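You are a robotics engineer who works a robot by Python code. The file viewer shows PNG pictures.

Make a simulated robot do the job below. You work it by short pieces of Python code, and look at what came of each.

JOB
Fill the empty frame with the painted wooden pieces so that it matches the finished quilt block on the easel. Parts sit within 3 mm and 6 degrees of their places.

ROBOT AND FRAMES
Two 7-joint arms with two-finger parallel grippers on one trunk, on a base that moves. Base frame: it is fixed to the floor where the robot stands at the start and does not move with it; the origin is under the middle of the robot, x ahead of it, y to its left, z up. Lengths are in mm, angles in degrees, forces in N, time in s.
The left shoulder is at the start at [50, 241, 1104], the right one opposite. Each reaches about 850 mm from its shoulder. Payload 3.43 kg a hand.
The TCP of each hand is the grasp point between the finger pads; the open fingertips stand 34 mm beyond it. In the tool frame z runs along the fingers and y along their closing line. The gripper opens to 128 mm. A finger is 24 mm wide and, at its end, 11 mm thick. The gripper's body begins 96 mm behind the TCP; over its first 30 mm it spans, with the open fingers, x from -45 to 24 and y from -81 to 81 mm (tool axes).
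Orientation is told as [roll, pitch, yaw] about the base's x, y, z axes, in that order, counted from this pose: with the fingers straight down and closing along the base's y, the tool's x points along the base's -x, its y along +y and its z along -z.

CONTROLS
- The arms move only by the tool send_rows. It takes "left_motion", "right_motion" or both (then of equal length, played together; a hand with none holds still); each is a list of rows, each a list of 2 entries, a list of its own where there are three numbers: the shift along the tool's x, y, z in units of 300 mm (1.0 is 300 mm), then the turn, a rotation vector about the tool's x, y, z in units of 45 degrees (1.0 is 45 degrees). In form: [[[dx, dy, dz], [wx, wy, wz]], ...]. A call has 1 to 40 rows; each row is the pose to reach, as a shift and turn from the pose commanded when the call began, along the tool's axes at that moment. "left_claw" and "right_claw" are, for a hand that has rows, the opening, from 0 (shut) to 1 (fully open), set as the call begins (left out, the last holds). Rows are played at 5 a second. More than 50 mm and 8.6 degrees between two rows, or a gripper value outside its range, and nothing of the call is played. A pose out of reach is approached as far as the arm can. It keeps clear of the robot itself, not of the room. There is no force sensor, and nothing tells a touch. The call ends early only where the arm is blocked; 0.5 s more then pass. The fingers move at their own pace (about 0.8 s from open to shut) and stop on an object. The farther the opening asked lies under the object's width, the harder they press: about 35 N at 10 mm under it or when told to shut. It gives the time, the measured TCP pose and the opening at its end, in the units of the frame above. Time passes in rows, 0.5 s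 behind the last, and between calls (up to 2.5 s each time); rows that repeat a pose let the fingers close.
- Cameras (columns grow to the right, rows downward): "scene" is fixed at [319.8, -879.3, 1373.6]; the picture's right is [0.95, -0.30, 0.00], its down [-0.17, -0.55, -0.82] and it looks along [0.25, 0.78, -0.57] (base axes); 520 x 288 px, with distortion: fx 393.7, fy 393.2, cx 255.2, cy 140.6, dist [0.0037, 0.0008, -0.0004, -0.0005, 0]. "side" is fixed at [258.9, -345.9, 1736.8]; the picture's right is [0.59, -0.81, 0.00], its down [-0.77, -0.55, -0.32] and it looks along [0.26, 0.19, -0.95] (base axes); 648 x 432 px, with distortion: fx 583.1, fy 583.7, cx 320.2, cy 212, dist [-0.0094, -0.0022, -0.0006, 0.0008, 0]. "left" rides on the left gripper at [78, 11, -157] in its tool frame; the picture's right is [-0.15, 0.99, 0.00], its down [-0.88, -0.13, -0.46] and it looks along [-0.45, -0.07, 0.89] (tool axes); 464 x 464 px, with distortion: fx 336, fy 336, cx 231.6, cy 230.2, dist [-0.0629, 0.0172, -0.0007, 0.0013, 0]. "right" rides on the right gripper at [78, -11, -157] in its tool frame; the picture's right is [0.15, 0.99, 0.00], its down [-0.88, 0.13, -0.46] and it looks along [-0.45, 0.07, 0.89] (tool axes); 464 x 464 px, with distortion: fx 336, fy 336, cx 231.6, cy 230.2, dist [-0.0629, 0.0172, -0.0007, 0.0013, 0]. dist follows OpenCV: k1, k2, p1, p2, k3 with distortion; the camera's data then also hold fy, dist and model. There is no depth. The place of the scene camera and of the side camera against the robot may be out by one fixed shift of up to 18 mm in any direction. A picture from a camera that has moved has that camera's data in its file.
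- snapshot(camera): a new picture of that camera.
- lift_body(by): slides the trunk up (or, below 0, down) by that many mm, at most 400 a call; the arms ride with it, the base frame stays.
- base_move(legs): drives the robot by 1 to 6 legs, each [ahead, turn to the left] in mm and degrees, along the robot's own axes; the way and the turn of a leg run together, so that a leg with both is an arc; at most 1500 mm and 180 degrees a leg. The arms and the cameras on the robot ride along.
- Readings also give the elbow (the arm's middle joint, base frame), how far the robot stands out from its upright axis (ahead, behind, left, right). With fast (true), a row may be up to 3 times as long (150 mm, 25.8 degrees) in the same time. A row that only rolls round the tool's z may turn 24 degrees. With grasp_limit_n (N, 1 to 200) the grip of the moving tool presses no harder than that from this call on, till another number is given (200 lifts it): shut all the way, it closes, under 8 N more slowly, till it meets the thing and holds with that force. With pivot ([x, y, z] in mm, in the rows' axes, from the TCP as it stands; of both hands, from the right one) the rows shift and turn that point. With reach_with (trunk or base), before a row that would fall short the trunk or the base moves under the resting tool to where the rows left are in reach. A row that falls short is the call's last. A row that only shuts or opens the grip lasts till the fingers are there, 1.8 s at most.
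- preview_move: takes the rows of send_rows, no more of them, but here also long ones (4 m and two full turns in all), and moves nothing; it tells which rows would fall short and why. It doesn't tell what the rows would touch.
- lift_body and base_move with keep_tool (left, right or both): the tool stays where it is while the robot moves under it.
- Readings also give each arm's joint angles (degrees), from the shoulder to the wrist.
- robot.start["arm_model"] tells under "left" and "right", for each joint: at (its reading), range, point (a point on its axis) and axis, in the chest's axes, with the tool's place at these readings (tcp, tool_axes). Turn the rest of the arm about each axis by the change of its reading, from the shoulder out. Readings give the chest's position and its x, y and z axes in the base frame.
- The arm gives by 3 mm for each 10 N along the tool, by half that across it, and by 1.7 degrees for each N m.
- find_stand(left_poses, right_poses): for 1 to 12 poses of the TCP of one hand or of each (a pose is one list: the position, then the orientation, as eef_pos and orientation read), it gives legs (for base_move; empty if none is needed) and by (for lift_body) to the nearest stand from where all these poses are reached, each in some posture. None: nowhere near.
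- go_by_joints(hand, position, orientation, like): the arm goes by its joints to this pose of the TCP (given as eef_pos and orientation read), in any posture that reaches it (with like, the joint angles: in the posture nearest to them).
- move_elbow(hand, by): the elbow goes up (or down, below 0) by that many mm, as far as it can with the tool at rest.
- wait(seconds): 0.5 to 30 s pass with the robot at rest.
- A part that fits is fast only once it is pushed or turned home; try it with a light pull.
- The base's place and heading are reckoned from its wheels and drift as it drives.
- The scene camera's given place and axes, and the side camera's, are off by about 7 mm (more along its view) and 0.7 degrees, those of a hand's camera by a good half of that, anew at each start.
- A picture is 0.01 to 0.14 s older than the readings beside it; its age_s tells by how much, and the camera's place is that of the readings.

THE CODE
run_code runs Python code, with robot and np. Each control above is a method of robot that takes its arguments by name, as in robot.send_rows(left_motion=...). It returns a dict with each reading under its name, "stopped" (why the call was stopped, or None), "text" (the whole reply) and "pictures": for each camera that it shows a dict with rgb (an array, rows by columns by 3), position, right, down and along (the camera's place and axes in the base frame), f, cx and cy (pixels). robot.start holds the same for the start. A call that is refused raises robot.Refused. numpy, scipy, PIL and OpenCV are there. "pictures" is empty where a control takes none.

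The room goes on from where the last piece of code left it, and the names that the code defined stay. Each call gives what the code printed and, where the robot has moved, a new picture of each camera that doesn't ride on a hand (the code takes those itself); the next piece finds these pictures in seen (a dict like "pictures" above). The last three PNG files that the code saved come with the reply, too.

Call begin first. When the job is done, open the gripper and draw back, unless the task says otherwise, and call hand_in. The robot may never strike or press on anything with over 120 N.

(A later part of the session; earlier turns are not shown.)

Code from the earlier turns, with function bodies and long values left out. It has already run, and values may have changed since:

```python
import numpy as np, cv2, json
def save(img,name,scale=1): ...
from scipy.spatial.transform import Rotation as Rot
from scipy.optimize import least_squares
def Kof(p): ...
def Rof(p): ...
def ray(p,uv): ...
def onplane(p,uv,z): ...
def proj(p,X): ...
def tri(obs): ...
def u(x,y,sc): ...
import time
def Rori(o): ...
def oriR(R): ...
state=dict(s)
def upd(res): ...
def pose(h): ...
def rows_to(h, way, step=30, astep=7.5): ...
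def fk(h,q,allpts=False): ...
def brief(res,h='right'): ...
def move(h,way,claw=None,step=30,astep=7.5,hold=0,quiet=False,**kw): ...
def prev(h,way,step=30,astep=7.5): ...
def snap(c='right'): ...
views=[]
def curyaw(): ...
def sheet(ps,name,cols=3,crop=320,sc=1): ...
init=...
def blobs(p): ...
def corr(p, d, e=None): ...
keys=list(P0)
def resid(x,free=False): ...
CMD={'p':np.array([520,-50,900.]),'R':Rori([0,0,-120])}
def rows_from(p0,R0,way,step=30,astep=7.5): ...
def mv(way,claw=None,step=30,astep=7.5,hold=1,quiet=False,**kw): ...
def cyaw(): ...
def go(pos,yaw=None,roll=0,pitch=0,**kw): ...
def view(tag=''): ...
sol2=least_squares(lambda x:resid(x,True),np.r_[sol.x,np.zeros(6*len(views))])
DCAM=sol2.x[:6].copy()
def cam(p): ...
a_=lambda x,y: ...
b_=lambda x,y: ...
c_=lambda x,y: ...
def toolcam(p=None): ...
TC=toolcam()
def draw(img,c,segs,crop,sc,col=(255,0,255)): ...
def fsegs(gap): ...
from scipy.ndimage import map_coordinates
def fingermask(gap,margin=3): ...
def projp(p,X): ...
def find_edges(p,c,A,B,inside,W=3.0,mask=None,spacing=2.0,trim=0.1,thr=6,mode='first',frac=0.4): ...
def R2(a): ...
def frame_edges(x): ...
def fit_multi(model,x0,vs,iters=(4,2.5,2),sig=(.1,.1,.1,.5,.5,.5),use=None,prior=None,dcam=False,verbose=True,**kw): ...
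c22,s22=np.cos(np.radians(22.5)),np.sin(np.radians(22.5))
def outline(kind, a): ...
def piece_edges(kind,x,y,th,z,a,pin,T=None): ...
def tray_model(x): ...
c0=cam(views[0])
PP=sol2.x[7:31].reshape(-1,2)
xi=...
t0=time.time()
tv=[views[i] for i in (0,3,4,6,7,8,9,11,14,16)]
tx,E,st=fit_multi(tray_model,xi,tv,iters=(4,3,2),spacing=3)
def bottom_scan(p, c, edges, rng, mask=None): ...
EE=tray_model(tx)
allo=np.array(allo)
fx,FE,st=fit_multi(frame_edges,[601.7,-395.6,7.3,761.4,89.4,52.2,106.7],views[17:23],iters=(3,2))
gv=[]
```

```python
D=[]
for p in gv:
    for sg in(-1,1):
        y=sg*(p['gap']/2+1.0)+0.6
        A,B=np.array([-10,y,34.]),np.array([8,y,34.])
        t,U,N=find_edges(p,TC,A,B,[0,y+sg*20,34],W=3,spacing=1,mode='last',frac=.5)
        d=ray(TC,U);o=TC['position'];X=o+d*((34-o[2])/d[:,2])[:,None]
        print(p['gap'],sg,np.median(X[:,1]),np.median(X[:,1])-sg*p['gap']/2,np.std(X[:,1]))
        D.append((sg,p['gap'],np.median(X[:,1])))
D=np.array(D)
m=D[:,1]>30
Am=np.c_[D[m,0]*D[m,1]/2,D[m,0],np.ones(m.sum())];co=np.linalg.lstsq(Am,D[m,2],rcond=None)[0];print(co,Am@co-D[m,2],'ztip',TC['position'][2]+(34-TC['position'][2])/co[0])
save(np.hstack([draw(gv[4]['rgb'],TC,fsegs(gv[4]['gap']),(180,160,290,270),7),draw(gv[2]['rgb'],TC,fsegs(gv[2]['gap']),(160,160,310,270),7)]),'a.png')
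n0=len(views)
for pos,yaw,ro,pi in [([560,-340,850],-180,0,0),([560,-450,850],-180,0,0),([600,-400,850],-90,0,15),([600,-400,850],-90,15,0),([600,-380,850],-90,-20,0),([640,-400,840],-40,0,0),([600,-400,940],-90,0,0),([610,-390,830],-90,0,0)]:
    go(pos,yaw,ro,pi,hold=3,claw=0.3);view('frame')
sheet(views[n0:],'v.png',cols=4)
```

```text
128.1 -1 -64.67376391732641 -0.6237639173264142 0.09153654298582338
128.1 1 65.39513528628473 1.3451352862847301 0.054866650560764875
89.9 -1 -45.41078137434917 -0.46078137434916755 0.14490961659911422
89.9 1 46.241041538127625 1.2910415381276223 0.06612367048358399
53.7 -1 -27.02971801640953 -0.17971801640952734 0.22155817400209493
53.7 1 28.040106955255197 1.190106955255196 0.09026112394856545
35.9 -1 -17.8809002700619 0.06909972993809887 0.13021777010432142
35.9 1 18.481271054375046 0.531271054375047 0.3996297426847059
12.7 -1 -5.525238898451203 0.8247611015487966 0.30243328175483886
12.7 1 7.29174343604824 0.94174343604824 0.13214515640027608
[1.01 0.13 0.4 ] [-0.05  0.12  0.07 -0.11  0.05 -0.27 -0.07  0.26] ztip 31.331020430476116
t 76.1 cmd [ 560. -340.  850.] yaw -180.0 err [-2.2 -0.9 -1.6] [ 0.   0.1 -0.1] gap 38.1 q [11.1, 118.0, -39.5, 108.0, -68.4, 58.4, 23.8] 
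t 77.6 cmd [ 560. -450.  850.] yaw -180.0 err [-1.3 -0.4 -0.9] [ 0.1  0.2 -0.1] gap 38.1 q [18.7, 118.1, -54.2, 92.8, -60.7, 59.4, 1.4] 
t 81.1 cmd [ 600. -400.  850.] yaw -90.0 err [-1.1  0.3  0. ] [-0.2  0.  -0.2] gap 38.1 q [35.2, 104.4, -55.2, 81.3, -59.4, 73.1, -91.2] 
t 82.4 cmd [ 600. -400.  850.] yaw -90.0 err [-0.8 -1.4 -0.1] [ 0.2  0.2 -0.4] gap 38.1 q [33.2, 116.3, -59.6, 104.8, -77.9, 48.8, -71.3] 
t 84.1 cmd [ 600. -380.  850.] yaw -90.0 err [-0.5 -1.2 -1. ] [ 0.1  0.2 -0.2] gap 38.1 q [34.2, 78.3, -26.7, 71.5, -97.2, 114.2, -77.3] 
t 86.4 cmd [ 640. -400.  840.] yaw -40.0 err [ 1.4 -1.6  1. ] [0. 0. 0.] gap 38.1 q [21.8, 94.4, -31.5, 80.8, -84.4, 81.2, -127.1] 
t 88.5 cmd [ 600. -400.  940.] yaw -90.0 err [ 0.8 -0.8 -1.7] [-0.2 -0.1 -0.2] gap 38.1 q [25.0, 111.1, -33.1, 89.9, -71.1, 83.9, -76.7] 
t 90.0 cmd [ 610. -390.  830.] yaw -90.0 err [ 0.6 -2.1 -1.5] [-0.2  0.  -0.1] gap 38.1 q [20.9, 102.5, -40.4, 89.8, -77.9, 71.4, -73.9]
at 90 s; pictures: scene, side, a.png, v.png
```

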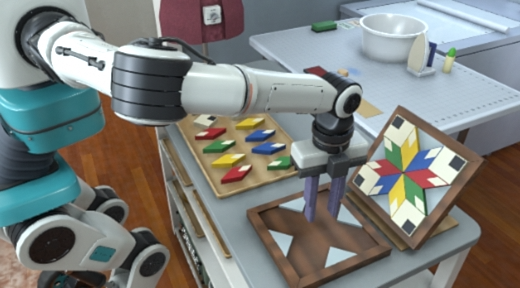

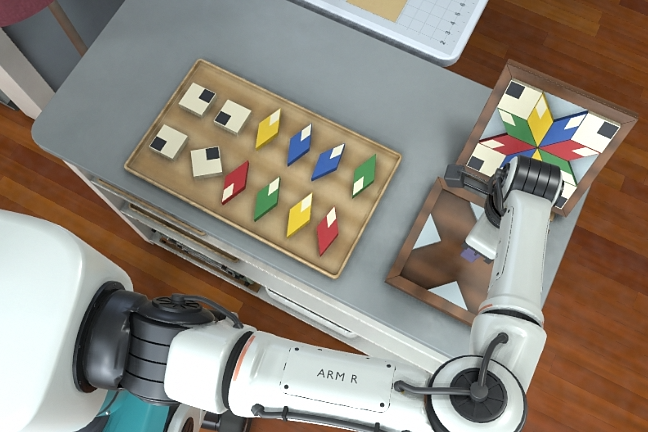

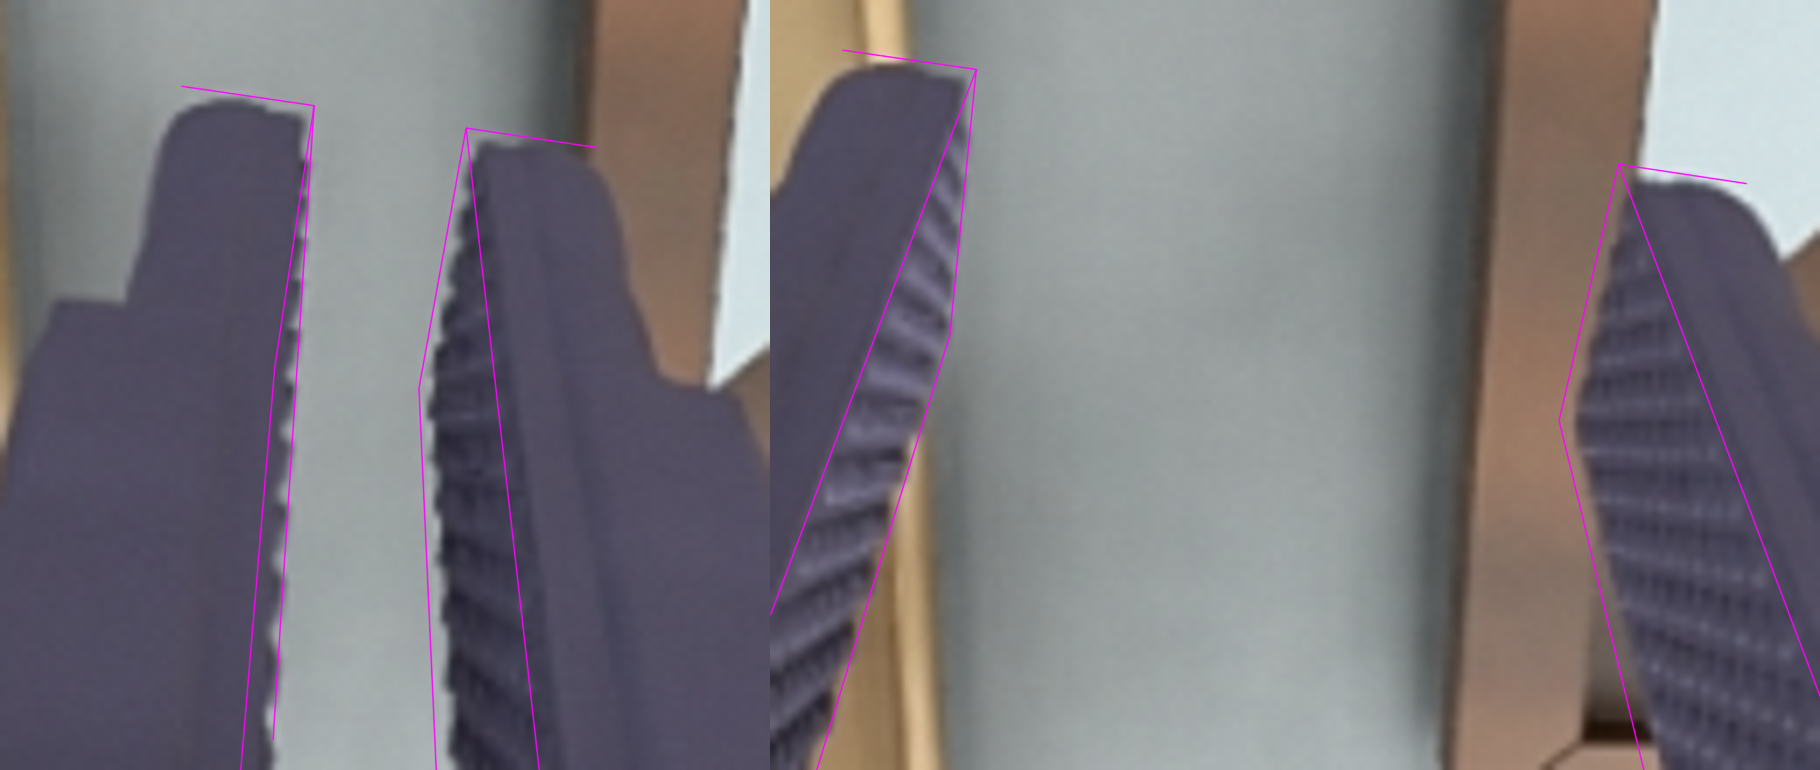

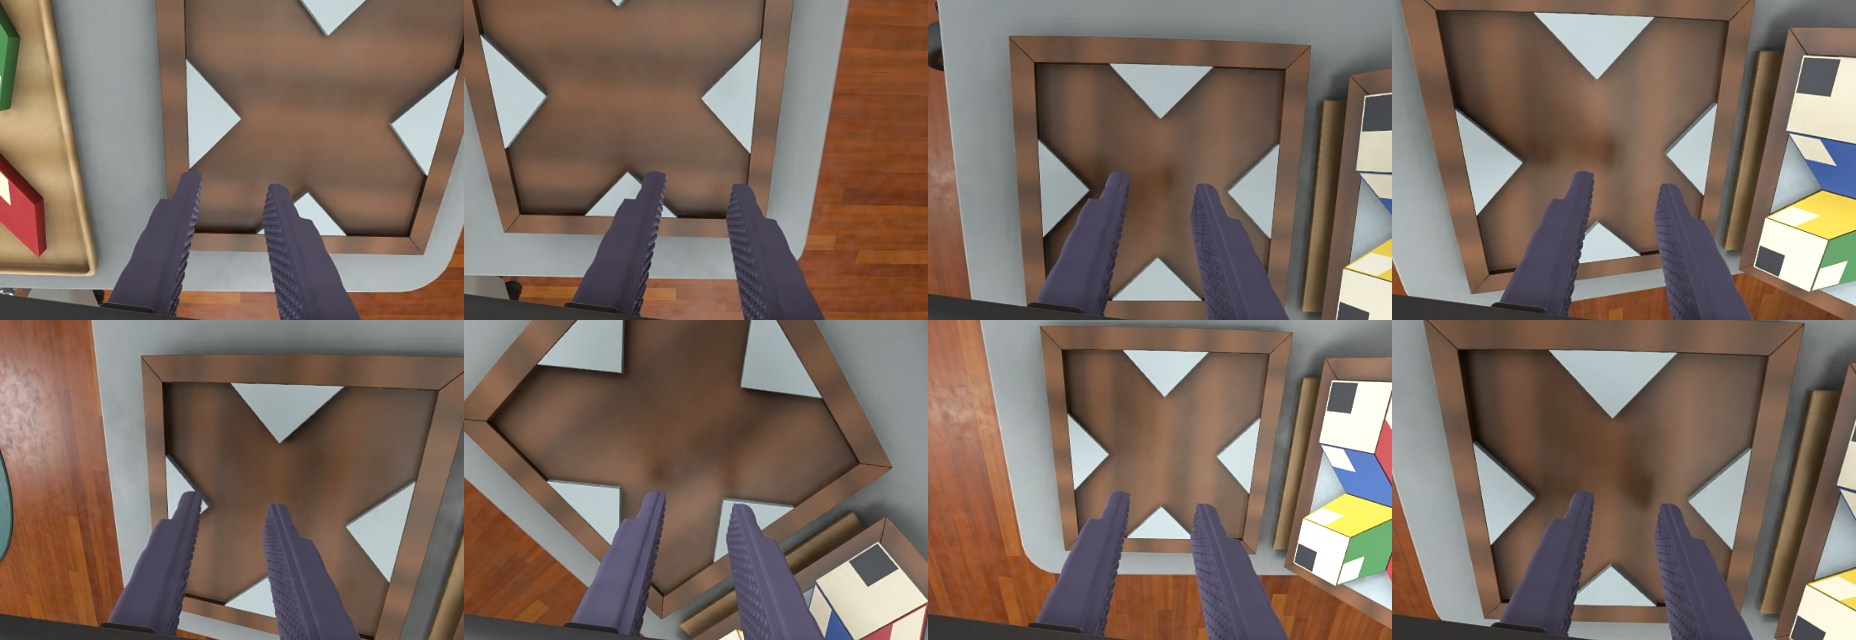

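```python
_fm={}
def fmask(gap):
    k=int(round(gap))
    if k not in _fm:_fm[k]=fingermask(k)
    return _fm[k]
def gn_fit(model,x0,vs,iters=(3,2),sig=(.1,.1,.1,.5,.5,.5),free_cam=False,xsig=None,E0=None,use=None,maskf=None,visible=None,base=None,inner=5,spacing=2.0,wpx=0.6,**kw):
    nx=len(x0);nv=len(vs);x=np.array(x0,float);E=np.zeros((nv,6)) if E0 is None else np.array(E0,float);dc=DCAM.copy();sig=np.array(sig,float)
    mk=base or (lambda p,d,e:corr(p,d,e))
    for W in iters:
        D=[];M=model(x)
        for vi,p in enumerate(vs):
            c=mk(p,dc,E[vi]);m=fmask(p['gap']) if maskf is None else maskf(p,c)
            d=[]
            for ei,(A,B,I,kind) in enumerate(M):
                if use and kind not in use: continue
                t,U,N=find_edges(p,c,A,B,I,W,m,spacing=spacing,**kw)
                if visible is not None and len(t):
                    ok=visible(p,c,ei,A+t[:,None]*(B-A));t,U,N=t[ok],U[ok],N[ok]
                if len(t)>2: d.append((np.full(len(t),ei),t,U,N))
            D.append([np.concatenate(a) for a in zip(*d)] if d else [np.zeros(0,int),np.zeros(0),np.zeros((0,2)),np.zeros((0,2))])
        def pts(x):
            M=model(x);A=np.array([m[0] for m in M]);B=np.array([m[1] for m in M])
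            return [A[d[0]]+d[1][:,None]*(B-A)[d[0]] for d in D]
        def res(P,cs): return np.concatenate([((proj(c,X)-d[2])*d[3]).sum(1) for X,c,d in zip(P,cs,D)])
        vid=np.concatenate([np.full(len(d[0]),i) for i,d in enumerate(D)]);eid=np.concatenate([d[0] for d in D])
        for it in range(inner):
            P=pts(x);cs=[mk(p,dc,e) for p,e in zip(vs,E)];r=res(P,cs)
            J=np.zeros((len(r),nx+6+6*nv))
            for j in range(nx):
                xx=x.copy();xx[j]+=1e-3;J[:,j]=(res(pts(xx),cs)-r)/1e-3
            for j in range(6):
                dd=np.zeros(6);dd[j]=1e-3;col=(res(P,[mk(p,dc,e+dd) for p,e in zip(vs,E)])-r)/1e-3
                J[:,nx+j]=col;J[np.arange(len(r)),nx+6+6*vid+j]=col
            sc=max(.3,1.48*np.median(abs(r)));w=1/(1+(r/sc)**2)/wpx**2
            pw=np.r_[(1/np.array(xsig,float)**2 if xsig is not None else np.full(nx,1e-6)),np.full(6,1e-2 if free_cam else 1e10),np.tile(1/sig**2,nv)]
            cur=np.r_[x-np.array(x0),dc-DCAM,E.ravel()]
            H=J.T@(J*w[:,None])+np.diag(pw);dx=-np.linalg.solve(H,J.T@(w*r)+pw*cur)
            x+=dx[:nx];dc+=dx[nx:nx+6];E+=dx[nx+6:].reshape(-1,6)
    r=res(pts(x),[mk(p,dc,e) for p,e in zip(vs,E)]);M=model(x)
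    return dict(x=x,E=E,dc=dc,r=r,vid=vid,eid=eid,kind=np.array([M[e][3] for e in eid]),sd=np.sqrt(np.diag(np.linalg.inv(H))),mad=1.48*np.median(abs(r)),D=D)
def all_model(x): return frame_edges(x[:7])+tray_model(x[7:])
av=views[:24]+views[28:]
fx0=fx.copy();fx0[3]=762.5
t0=time.time()
F=gn_fit(all_model,np.r_[fx0,tx],av,iters=(3.5,2.5,2),free_cam=True,spacing=3)
print(time.time()-t0,F['mad']);print(F['x'][:12],F['sd'][:12]);print(F['dc'],F['sd'][48:54]);print(F['E'].std(0));print(F['E'])
for k in np.unique(F['kind']): print(k,np.median(F['r'][F['kind']==k]))
```

```text
37.43292808532715 0.16784073292690502
[ 601.31 -395.49    7.21  763.47   88.81   52.09  105.69  759.55   50.9    51.4     3.47    2.19] [0.17 0.17 0.04 0.64 0.09 0.05 0.1  0.62 0.04 0.06 0.05 0.05]
[-0.51  0.1  -0.33 -0.66  1.17  6.38] [0.02 0.03 0.04 0.13 0.29 0.57]
[0.06 0.05 0.05 0.29 0.43 0.53]
[[ 0.14  0.06 -0.02  0.3  -0.75  0.3 ]
 [-0.04  0.07 -0.05  0.44 -0.03 -0.08]
 [ 0.04 -0.04 -0.07 -0.38 -0.27 -0.19]
 [-0.1   0.02  0.01  0.51  0.29 -0.12]
 [ 0.11  0.03  0.07 -0.14 -0.78 -0.45]
 [-0.08  0.02  0.01  0.33  0.17 -0.26]
 [-0.07 -0.02 -0.04 -0.1   0.27 -0.73]
 [-0.01 -0.02 -0.01 -0.31  0.29  0.4 ]
 [ 0.    0.02  0.01  0.33 -0.03  0.45]
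 [ 0.03 -0.04  0.04 -0.14 -0.07  0.31]
 [ 0.06 -0.03  0.   -0.23 -0.22  0.12]
 [ 0.07 -0.05 -0.   -0.33 -0.63  0.73]
 [-0.11  0.03  0.02  0.03  0.49 -0.31]
 [-0.01 -0.04  0.02  0.05  0.07 -0.18]
 [-0.04  0.14  0.11  0.57  0.32 -0.56]
 [-0.01 -0.   -0.02 -0.17  0.31  0.23]
 [-0.02  0.03 -0.03  0.24  0.12  0.54]
 [ 0.13  0.05 -0.02 -0.04 -0.2   0.46]
 [-0.01 -0.08 -0.06 -0.61  0.25  0.24]
 [-0.03 -0.03 -0.03  0.    0.57 -0.33]
 [-0.12 -0.03 -0.04  0.1  -1.06  0.82]
 [ 0.09 -0.03  0.05 -0.34 -0.04 -0.11]
 [-0.04 -0.01  0.   -0.1   0.49  0.03]
 [-0.01  0.01  0.05 -0.09  0.03 -1.3 ]
 [ 0.05 -0.04  0.08 -0.01  0.37 -0.53]
 [ 0.01 -0.   -0.07 -0.34  0.01  0.67]
 [-0.05 -0.03  0.01 -0.03 -0.5   0.25]
 [ 0.01 -0.03 -0.06  0.48 -0.25  0.05]
 [ 0.02  0.1   0.08  0.38 -0.09  0.58]
 [ 0.03 -0.11 -0.04 -0.22 -0.51  0.33]
 [-0.02  0.02  0.01  0.01  0.65 -1.46]
 [-0.04  0.   -0.04 -0.19  0.73  0.09]]
De 0.00019234326423836316
Dp 0.005718075018383592
Se 0.0006947833771185547
Sp 0.0016919657891263738
base 0.2607105128274909
in 0.3104237906105318
out -0.018963715960560415
tri -0.0012707973577513244
at 90 s; pictures: none, as the robot has not moved
```

```python
DCAM=F['dc'].copy();FX=F['x'][:7].copy();TX=F['x'][7:].copy();TC=toolcam()
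tray={k:TX[5+3*i:8+3*i].copy() for i,k in enumerate(keys)}
ZT=TX[0];aD,aS,pD,pS=TX[1:5];ZR=FX[3]
def tool_of(c):
    R=Rof(c).T@Rof(TC); return np.array(c['position'])-R@TC['position'],R
FE_=frame_edges(FX)
def locate(p,**kw):
    f=gn_fit(lambda x:FE_,[],[p],iters=(3,2),sig=(.07,.07,.07,.6,.6,.6),**kw)
    c=corr(p,DCAM,f['E'][0]);return c,f
def rep(tag=''):
    p=view('test');c,f=locate(p);P,R=tool_of(c);P2,_=tool_of(cam(p))
    print(tag,'vis-cmd',P-CMD['p'],Rot.from_matrix(R@CMD['R'].T).as_rotvec(degrees=True),'rep-cmd',P2-CMD['p'],'read-cmd',p['tcp']-CMD['p'],'vis',P,'mad %.2f'%f['mad'])
    return P
go([600,-395,815],-90,hold=2);rep('start')
for d in [(0,0,0),(.3,0,0),(.3,0,0),(.5,0,0),(1,0,0),(-.5,0,0),(-.5,0,0),(-1,0,0),(0,.5,0),(0,.5,0),(0,-.5,0),(0,-.5,0),(0,0,-2),(0,0,-2),(0,0,-2),(0,0,2)]:
    mv([(CMD['p']+d,CMD['R'])],quiet=True,hold=1);rep(str(d))
```

```text
t 91.0 cmd [ 600. -395.  815.] yaw -90.0 err [ 0.8 -0.3 -0.1] [-0.2  0.  -0.1] gap 38.1 q [20.6, 103.9, -44.3, 91.3, -76.7, 67.2, -74.3] 
start vis-cmd [ 0.05 -2.03 -0.03] [-0.23 -0.02 -0.21] rep-cmd [-0.14 -2.35  1.01] read-cmd [ 0.8 -0.3 -0.1] vis [ 600.05 -397.03  814.97] mad 0.28
(0, 0, 0) vis-cmd [ 0.2  -1.94  0.15] [-0.24 -0.03 -0.2 ] rep-cmd [-0.   -2.26  1.11] read-cmd [ 0.9 -0.2  0. ] vis [ 600.2  -396.94  815.15] mad 0.26
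(0.3, 0, 0) vis-cmd [-0.13 -1.89  0.04] [-0.23 -0.03 -0.2 ] rep-cmd [-0.32 -2.24  1.  ] read-cmd [ 0.5 -0.2 -0.1] vis [ 600.17 -396.89  815.04] mad 0.27
(0.3, 0, 0) vis-cmd [-0.44 -1.86  0.02] [-0.23 -0.03 -0.2 ] rep-cmd [-0.62 -2.23  0.99] read-cmd [ 0.2 -0.1 -0.1] vis [ 600.16 -396.86  815.02] mad 0.28
(0.5, 0, 0) vis-cmd [-0.49 -0.91  0.1 ] [-0.22 -0.03 -0.2 ] rep-cmd [-0.77  0.06 -0.  ] read-cmd [1.  0.7 0.4] vis [ 600.61 -395.91  815.1 ] mad 0.26
(1, 0, 0) vis-cmd [-0.47 -1.07  0.02] [-0.16 -0.01 -0.18] rep-cmd [-0.21 -1.39  1.37] read-cmd [-0.9  0.  -0.3] vis [ 601.63 -396.07  815.02] mad 0.25
(-0.5, 0, 0) vis-cmd [-1.15 -0.81 -0.08] [-0.26  0.02 -0.21] rep-cmd [-0.09 -0.5   0.28] read-cmd [-1.   1.3  0.5] vis [ 600.45 -395.81  814.92] mad 0.27
(-0.5, 0, 0) vis-cmd [-1.12 -1.79 -0.15] [-0.2 -0.  -0.2] rep-cmd [-0.14 -2.02  0.49] read-cmd [-0.6 -2.4  0. ] vis [ 599.98 -396.79  814.85] mad 0.28
(-1, 0, 0) vis-cmd [ 0.04 -1.85 -0.02] [-0.21 -0.04 -0.21] rep-cmd [ 1.01 -2.13  0.6 ] read-cmd [ 0.6 -2.5  0.2] vis [ 600.14 -396.85  814.98] mad 0.27
(0, 0.5, 0) vis-cmd [-0.94 -2.07 -0.04] [-0.23 -0.01 -0.22] rep-cmd [-1.19 -2.21  0.12] read-cmd [-0.8  0.1 -0.1] vis [ 599.16 -396.57  814.96] mad 0.27
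(0, 0.5, 0) vis-cmd [-0.64 -1.69  1.16] [-0.3  -0.06 -0.23] rep-cmd [ 0.   -0.68  0.74] read-cmd [-0.4 -0.6  0.6] vis [ 599.46 -395.69  816.16] mad 0.28
(0, -0.5, 0) vis-cmd [-0.58 -1.15  0.08] [-0.21 -0.04 -0.2 ] rep-cmd [ 0.98 -0.84 -0.43] read-cmd [ 0.9 -0.1  0. ] vis [ 599.52 -395.65  815.08] mad 0.27
(0, -0.5, 0) vis-cmd [-1.01 -1.58 -0.07] [-0.24 -0.02 -0.19] rep-cmd [-0.72 -1.35 -0.64] read-cmd [ 0.1 -0.8  0.5] vis [ 599.09 -396.58  814.93] mad 0.28
(0, 0, -2) vis-cmd [-0.81 -1.63 -0.01] [-0.19 -0.04 -0.18] rep-cmd [ 0.23 -1.56  0.58] read-cmd [-1.2 -0.8  1.4] vis [ 599.29 -396.63  812.99] mad 0.26
(0, 0, -2) vis-cmd [-0.76 -1.57 -1.2 ] [-0.2  -0.04 -0.19] rep-cmd [-0.26 -1.48 -0.08] read-cmd [ 0.3 -0.8 -0.9] vis [ 599.34 -396.57  809.8 ] mad 0.28
(0, 0, -2) vis-cmd [-0.73 -1.51 -0.56] [-0.2  -0.01 -0.2 ] rep-cmd [ 0.26 -0.77  0.23] read-cmd [-0.6 -1.1 -2.1] vis [ 599.37 -396.51  808.44] mad 0.28
(0, 0, 2) vis-cmd [-0.83 -1.64 -1.5 ] [-0.2  -0.01 -0.21] rep-cmd [ 0.06 -1.49 -1.52] read-cmd [ 0.1 -1.  -1.1] vis [ 599.27 -396.64  809.5 ] mad 0.29
at 99 s; pictures: scene, side
```

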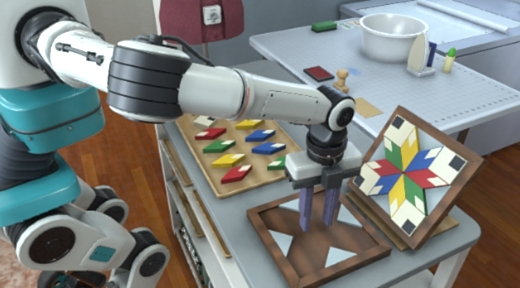

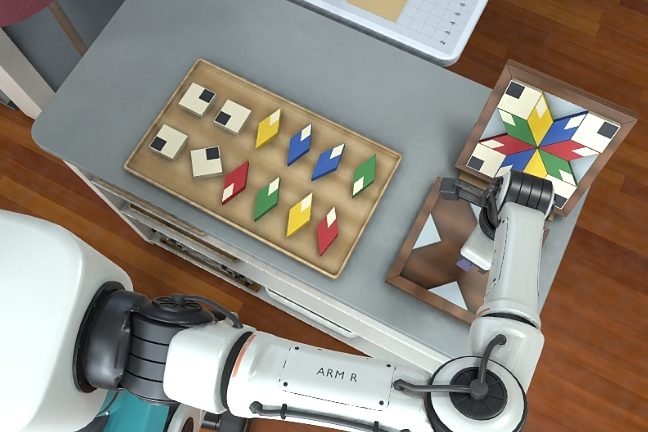

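```python
def lift(by,quiet=True):
    res=upd(robot.lift_body(by=float(by)));CMD['p']=CMD['p']+[0,0,by]
    if res['stopped'] or not quiet: print(res['text'])
    return res
rep('start')
for i,by in enumerate((10,5,-3,-3,-2,-1,-1,-.5,-4.5)):
    res=lift(by,quiet=i>0);rep('lift %.1f t %.1f'%(by,res['t']))
```

```text
start vis-cmd [-0.83 -1.64 -1.5 ] [-0.2  -0.01 -0.21] rep-cmd [ 0.06 -1.49 -1.52] read-cmd [ 0.1 -1.  -1.1] vis [ 599.27 -396.64  809.5 ] mad 0.29
t: 99.9
left_eef_pos: [200.3, 420.7, 1088.5]
left_orientation: [0.0, -0.1, 154.5]
left_finger_gap: 128.1
left_joint angles: [129.6, 70.0, -87.2, 123.0, -54.5, 114.6, 11.3]
left_elbow: [-20.3, 565.2, 1190.0]
right_eef_pos: [599.5, -396.2, 820.8]
right_orientation: [0.0, -0.2, -90.1]
right_finger_gap: 38.1
right_joint angles: [21.9, 103.5, -45.7, 91.5, -77.3, 67.0, -74.0]
right_elbow: [326.2, -449.2, 1170.2]
trunk travel left (down, up): [-283.0, 118.0]
robot x, y, heading: [65.4, 30.6, 24.8]
stands out: [382.0, 280.0, 588.0, 657.0]
chest position: [63.5, 27.7, 1109.9]
chest axes: [[0.9103, 0.414, 0.0], [-0.414, 0.9103, 0.0], [0.0, 0.0, 1.0]]
lift 10.0 t 99.9 vis-cmd [-1.09 -1.75 -1.14] [-0.17 -0.05 -0.19] rep-cmd [-0.64 -2.15 -1.82] read-cmd [-0.6 -1.2 -0.2] vis [ 599.01 -396.75  819.86] mad 0.26
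lift 5.0 t 100.8 vis-cmd [-1.24 -1.65 -1.4 ] [-0.16 -0.01 -0.2 ] rep-cmd [-2.02 -1.51 -2.23] read-cmd [-0.3  0.7 -0.9] vis [ 598.86 -396.65  824.6 ] mad 0.24
lift -3.0 t 101.4 vis-cmd [-0.96 -1.53 -1.46] [-0.18 -0.07 -0.2 ] rep-cmd [-0.29 -2.58 -1.56] read-cmd [-0.1 -0.8 -1. ] vis [ 599.14 -396.53  821.54] mad 0.26
lift -3.0 t 102.2 vis-cmd [-1.04 -1.68 -1.17] [-0.22 -0.04 -0.19] rep-cmd [ 0.12 -1.76 -0.22] read-cmd [-1.  -1.1 -1.5] vis [ 599.06 -396.68  818.83] mad 0.27
lift -2.0 t 102.9 vis-cmd [-1.24 -1.66 -1.46] [-0.25 -0.01 -0.2 ] rep-cmd [-0.34 -1.24 -1.25] read-cmd [-0.7 -0.9 -1.4] vis [ 598.86 -396.66  816.54] mad 0.27
lift -1.0 t 103.5 vis-cmd [-1.15 -1.6  -1.26] [-0.21 -0.09 -0.2 ] rep-cmd [-0.16 -0.22 -1.33] read-cmd [-0.3 -1.  -0.7] vis [ 598.95 -396.6   815.74] mad 0.28
lift -1.0 t 104.1 vis-cmd [-1.31 -1.83 -1.42] [-0.18  0.03 -0.22] rep-cmd [-0.64 -1.94 -1.56] read-cmd [-0.5 -1.5 -1. ] vis [ 598.79 -396.83  814.58] mad 0.27
lift -0.5 t 104.5 vis-cmd [-1.13 -1.8  -0.9 ] [-0.18 -0.01 -0.21] rep-cmd [-0.54 -1.93 -0.95] read-cmd [-0.4 -1.5 -0.5] vis [ 598.97 -396.8   814.6 ] mad 0.28
lift -4.5 t 105.2 vis-cmd [-1.14 -1.52 -0.68] [-0.31 -0.01 -0.21] rep-cmd [-1.64 -1.95  0.15] read-cmd [-0.4 -0.8 -0.8] vis [ 598.96 -396.52  810.32] mad 0.31
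at 105 s; pictures: scene, side
```

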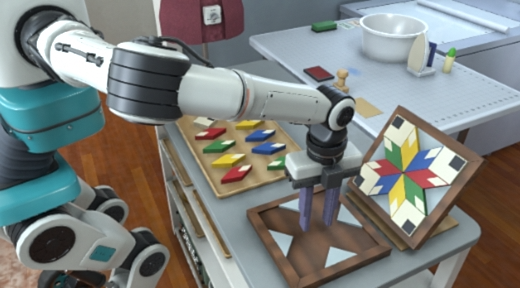

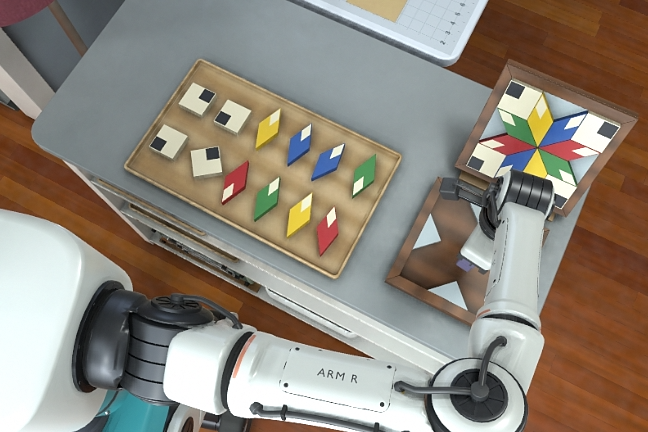

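```python
def locate(p,sig=(.15,.15,.15,1.2,1.2,1.2),**kw):
    f=gn_fit(lambda x:FE_,[],[p],iters=(3,2),sig=sig,**kw)
    c=corr(p,DCAM,f['E'][0]);return c,f
def visz():
    p=view('test');c,f=locate(p);P,R=tool_of(c);return P,R
lift(-12);P,R=visz();print(P,P-CMD['p']);e0=(P-CMD['p'])[2]
for i in range(7):
    lift(-1.5);P,R=visz();e=(P-CMD['p'])[2];print(P,P-CMD['p'],'tip34',P[2]-34)
    if e-e0>1.3: break
lift(10);P,R=visz();print(P,P-CMD['p'])
```

```text
[ 598.82 -396.92  798.35] [-1.28 -1.92 -0.65]
[ 598.97 -396.95  796.22] [-1.13 -1.95 -1.28] tip34 762.2168790595786
[ 599.   -396.8   794.78] [-1.1  -1.8  -1.22] tip34 760.7766286979681
[ 599.15 -396.82  793.28] [-0.95 -1.82 -1.22] tip34 759.2815709728516
[ 598.98 -396.79  792.07] [-1.12 -1.79 -0.93] tip34 758.0668511198737
[ 598.95 -396.69  791.72] [-1.15 -1.69  0.22] tip34 757.7156577276436
[ 598.95 -396.72  791.68] [-1.15 -1.72  1.68] tip34 757.6822845648271
[ 598.85 -396.43  798.21] [-1.25 -1.43 -1.79]
at 111 s; pictures: scene, side
```

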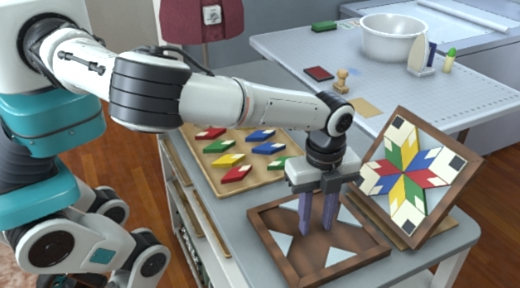

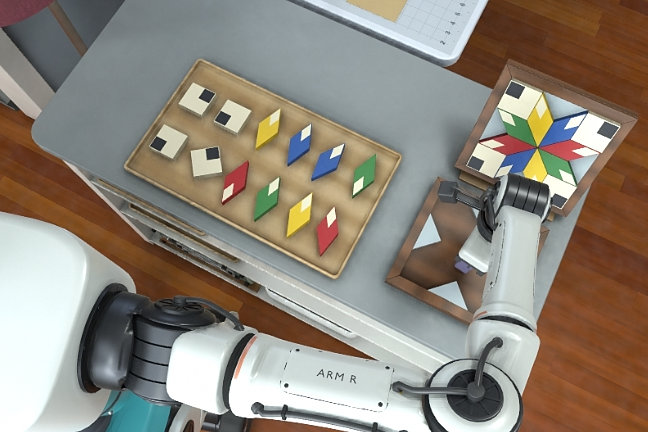

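```python
TIP=33.8;ZF=757.9;TH=14.5
go([600,-395,860],-90)
def ortho(p,c,x0,x1,y0,y1,z,sc=3):
    xs=np.arange(x1,x0,-1/sc);ys=np.arange(y1,y0,-1/sc)
    X=np.stack(np.meshgrid(xs,ys,indexing='ij'),-1).reshape(-1,2);uv=proj(c,np.c_[X,np.full(len(X),z)]).reshape(len(xs),len(ys),2).astype(np.float32)
    return cv2.remap(p['rgb'],uv[...,0],uv[...,1],cv2.INTER_CUBIC),(lambda P:np.c_[(y1-np.atleast_2d(P)[:,1])*sc,(x1-np.atleast_2d(P)[:,0])*sc])
def poly(k,xyt): return outline(k[0],aS if k[0]=='S' else aD)@R2(xyt[2]).T+xyt[:2]
def fingers(ctr,psi,gap,th=11.5):
    R=R2(psi);return [np.array([[-12,sg*gap/2],[12,sg*gap/2],[12,sg*(gap/2+th)],[-12,sg*(gap/2+th)]])@R.T+ctr[:2] for sg in(-1,1)]
def pdist(P,Q):
    def pts(P): return np.vstack([np.linspace(P[i],P[(i+1)%len(P)],30) for i in range(len(P))])
    a=min(-cv2.pointPolygonTest(Q.astype(np.float32),tuple(map(float,p)),True) for p in pts(P))
    b=min(-cv2.pointPolygonTest(P.astype(np.float32),tuple(map(float,p)),True) for p in Q)
    return min(a,b)
for k in keys:
    x=tray[k];out=[]
    for off in ((45,135) if k[0]=='S' else (-22.5,22.5)):
        g=(aS if k[0]=='S' else aD*np.sin(np.pi/4))+8
        out.append((off,sorted([(round(min(pdist(f,poly(j,tray[j])) for f in fingers(x,x[2]+off,g)),1),j) for j in keys if j!=k])[:2]))
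    print(k,x,out)
im,m=ortho(views[0],cam(views[0]),410,700,-230,240,755,3)
for k in keys:
    x=tray[k]
    for off,col in zip(((45,135) if k[0]=='S' else (-22.5,22.5)),((255,0,255),(0,255,255))):
        for f in fingers(x,x[2]+off,(aS if k[0]=='S' else 36)+8): cv2.polylines(im,[m(f).astype(np.int32)],True,col,1,cv2.LINE_AA)
save(im,'a.png')
```

```text
t 111.9 cmd [ 600. -395.  860.] yaw -90.0 err [-1.1 -1.6  0.4] [-0.3 -0.1 -0.1] gap 38.1 q [24.2, 108.2, -41.1, 92.4, -73.7, 74.2, -75.1] 
R1 [ 498.94 -173.49   19.51] [(-22.5, [(3.1, 'Y1'), (66.2, 'B1')]), (22.5, [(6.6, 'Y1'), (47.6, 'G2')])]
Y1 [ 493.95 -117.4     7.16] [(-22.5, [(2.5, 'R1'), (11.1, 'G1')]), (22.5, [(3.1, 'R1'), (11.1, 'G1')])]
G1 [485.78 -51.95   7.12] [(-22.5, [(11.1, 'Y1'), (11.2, 'R2')]), (22.5, [(11.1, 'R2'), (11.1, 'Y1')])]
R2 [ 477.43   13.56 -172.84] [(-22.5, [(-4.3, 'S1'), (11.2, 'G1')]), (22.5, [(1.3, 'S1'), (11.1, 'G1')])]
S1 [478.02  79.88   0.58] [(45, [(15.6, 'R2'), (16.9, 'S2')]), (135, [(16.5, 'R2'), (21.6, 'S2')])]
S2 [468.8  161.71 142.16] [(45, [(5.0, 'S1'), (62.3, 'S4')]), (135, [(33.1, 'S4'), (43.3, 'S1')])]
G2 [ 621.53 -167.89 -172.72] [(-22.5, [(17.0, 'B1'), (67.1, 'R1')]), (22.5, [(16.5, 'B1'), (52.8, 'R1')])]
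B1 [606.83 -99.41  -6.01] [(-22.5, [(9.5, 'B2'), (20.9, 'G2')]), (22.5, [(7.8, 'B2'), (17.1, 'G2')])]
B2 [604.84 -36.88   7.19] [(-22.5, [(7.8, 'B1'), (11.2, 'Y2')]), (22.5, [(8.4, 'B1'), (11.2, 'Y2')])]
Y2 [596.46  28.67   7.24] [(-22.5, [(9.7, 'S3'), (11.2, 'B2')]), (22.5, [(9.8, 'S3'), (11.2, 'B2')])]
S3 [577.71  97.87 142.14] [(45, [(10.1, 'S4'), (10.3, 'Y2')]), (135, [(23.9, 'S1'), (39.4, 'S4')])]
S4 [568.   174.25 -37.65] [(45, [(10.1, 'S3'), (62.3, 'S2')]), (135, [(33.1, 'S2'), (39.4, 'S3')])]
at 112 s; pictures: scene, side, a.png
```

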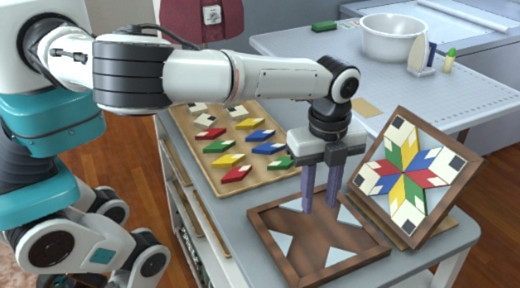

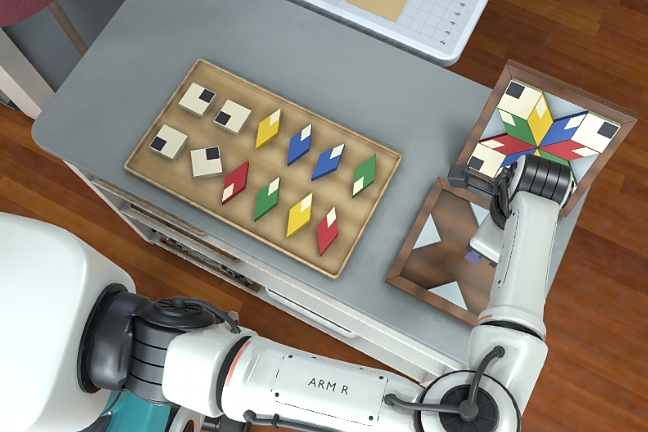

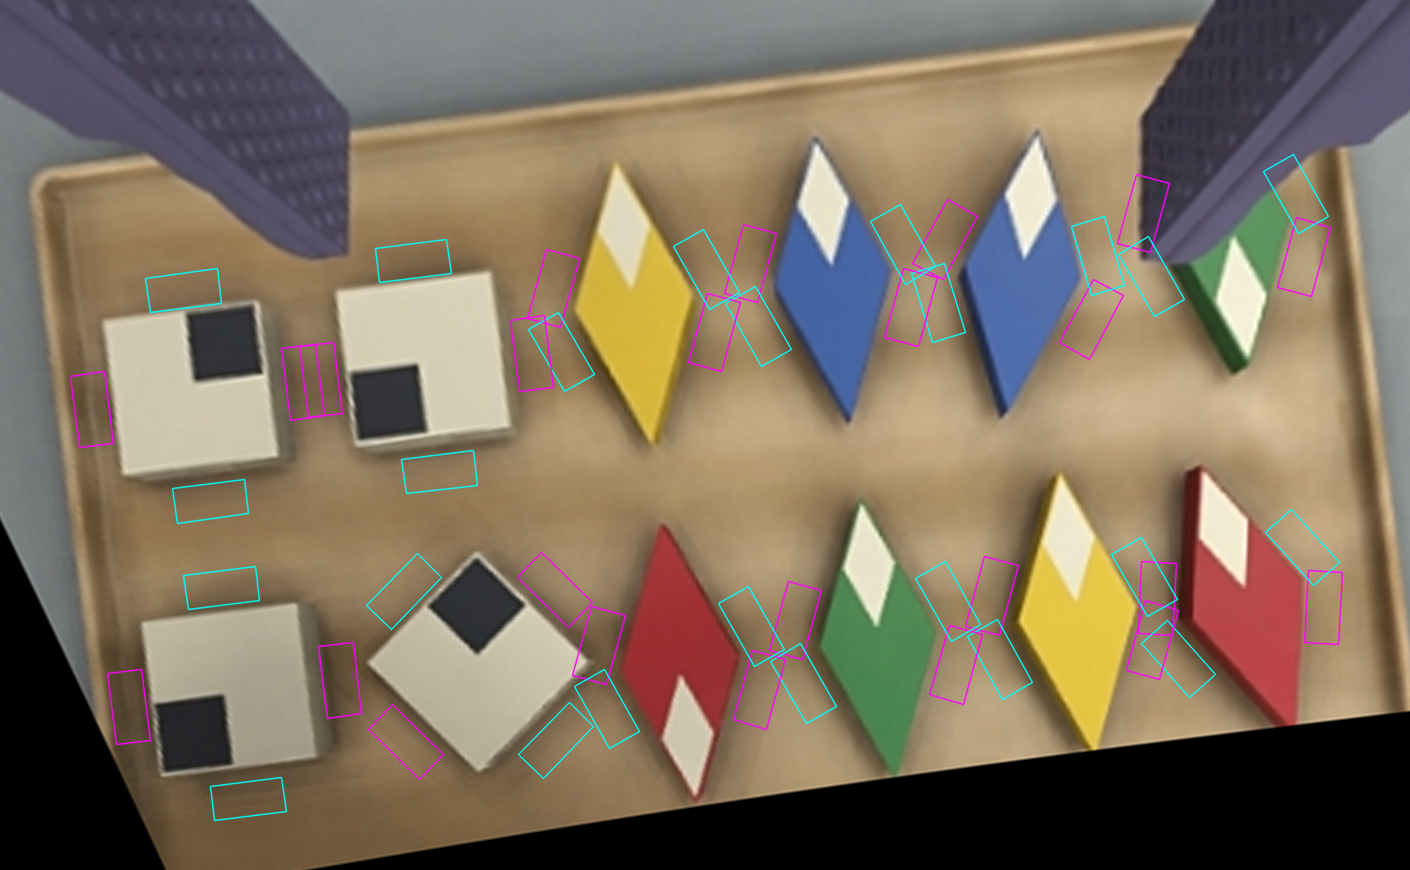

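```python
FC=np.array([-0.7,0.4,0.])   # middle between the fingers in my tool frame
intray=list(keys)
def pedges(k,x,y,th,z,T=None): 
    S=k[0]=='S';return piece_edges(k[0],x,y,th,z,aS if S else aD,pS if S else pD,T)
def width(k): return aS if k[0]=='S' else aD*np.sin(np.pi/4)
def locate_tray(p):
    M=sum([pedges(k,*tray[k],ZT) for k in intray],[])
    f=gn_fit(lambda x:M,[],[p],iters=(4,2.5,2),sig=(.1,.1,.1,1.2,1.2,1.2),inner=4)
    return corr(p,DCAM,f['E'][0]),f
def wrap(a): return (a+180)%360-180
def yaw_of(R): return oriR(R)[2]
def hover_pick(k,psi,shift=0,gap=None,h=8):
    x=tray[k];R=Rori([0,0,psi]);gap=gap or width(k)+9
    tgt=np.r_[x[:2],ZT+TIP+h]+R@np.array([shift,0,0])-R@FC
    if CMD['p'][2]<850: go([*CMD['p'][:2],860],quiet=True)
    go([tgt[0],tgt[1],855],psi,claw=gap/128,quiet=True,hold=0)
    go(tgt+[0,0,4],psi,step=15,quiet=True)
    for it in range(6):
        p=view('pick');c,f=locate_tray(p);P,Rv=tool_of(c)
        tip=P+Rv@[0,0,TIP];e=np.r_[(tgt-tip)[:2],tgt[2]-P[2]];er=Rot.from_matrix(R@Rv.T).as_rotvec(degrees=True)
        print('err',e,er,'mad %.2f n %d'%(f['mad'],len(f['r'])),'q7',state['right_joint angles'][6])
        if np.linalg.norm(e[:2])<0.8 and abs(er[:2]).max()<0.2 and abs(er[2])<.4 and abs(e[2])<4.5: break
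        g=1 if it==0 else .7
        mv([(CMD['p']+g*e,Rot.from_rotvec(np.radians(er*g)).as_matrix()@CMD['R'])],quiet=True)
    segs=[e_[:2] for j in intray for e_ in pedges(j,*tray[j],ZT)]
    for f_ in fingers(P+Rv@FC,yaw_of(Rv),state['right_finger_gap']):
        segs+=[(np.r_[f_[i],ZT],np.r_[f_[(i+1)%4],ZT]) for i in range(4)]
    save(draw(p['rgb'],c,segs,(110,80,350,290),4),'a.png')
    return P
P=hover_pick('S4',tray['S4'][2]-45)
print(P,state['right_joint angles'],state['chest position'])
```

```text
err [ 0.14  1.05 -2.94] [-0.2   0.13  0.37] mad 0.18 n 311 q7 -15.2
err [ 1.46  0.43 -1.01] [ 0.32 -0.14 -0.13] mad 0.19 n 306 q7 -15.7
err [ 0.19 -0.17  0.13] [ 0.35 -0.12 -0.13] mad 0.17 n 310 q7 -16.0
err [-0.99  0.54  0.11] [-0.24  0.05 -0.12] mad 0.19 n 314 q7 -15.9
err [ 0.02  0.04 -0.01] [-0.27  0.08 -0.13] mad 0.18 n 311 q7 -15.8
err [0.16 0.02 0.09] [-0.26  0.06 -0.15] mad 0.18 n 310 q7 -15.8
[567.31 174.71 801.26] [74.8, 17.3, -77.0, 76.7, -106.0, 94.9, -15.5] [63.9, 28.9, 1093.8]
at 121 s; pictures: scene, side, a.png
```

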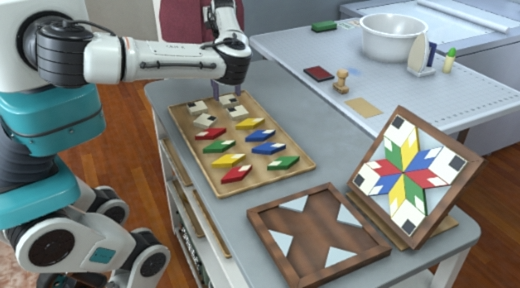

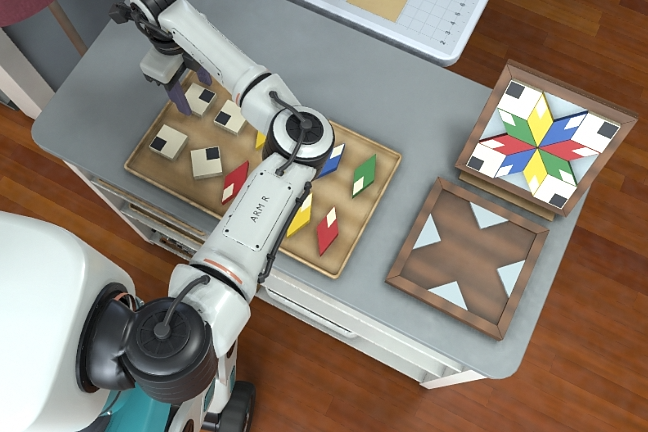

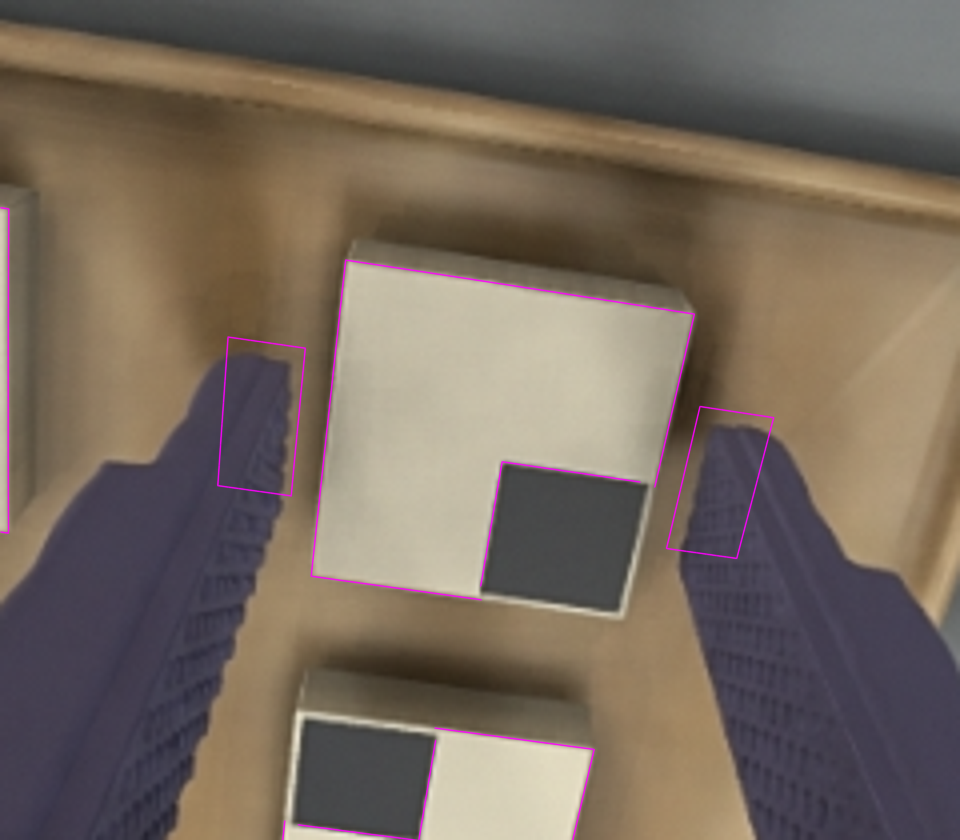

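```python
def claw(gap,hold=3,**kw): return mv([(CMD['p'],CMD['R'])],claw=gap/128,hold=hold,quiet=True,**kw)
def descend_to(ztool,P,loc,tol=0.6,maxit=4):
    tot=0
    for i in range(maxit):
        d=ztool-P[2]
        if abs(d)<tol: break
        if abs(d)<1: d=np.sign(d)*1.0
        lift(d);tot+=d;p=view('desc');c,f=loc(p);P,R=tool_of(c);print('  lift %.1f'%d,P,oriR(R))
    return P,tot
P,tot=descend_to(ZT+TIP-6.5,P,locate_tray)
res=claw(0,hold=7,grasp_limit_n=15);print('gap',res['right_finger_gap'])
p1=view('grip')
lift(15);p2=view('held');print(state['right_finger_gap'])
save(np.hstack([p1['rgb'][100:290,130:330],p2['rgb'][100:290,130:330]]),'a.png',4)
```

```text
lift -14.4 [567.73 174.98 787.13] [ -0.15  -0.22 -83.02]
gap 50.6
50.6
at 125 s; pictures: scene, side, a.png
```

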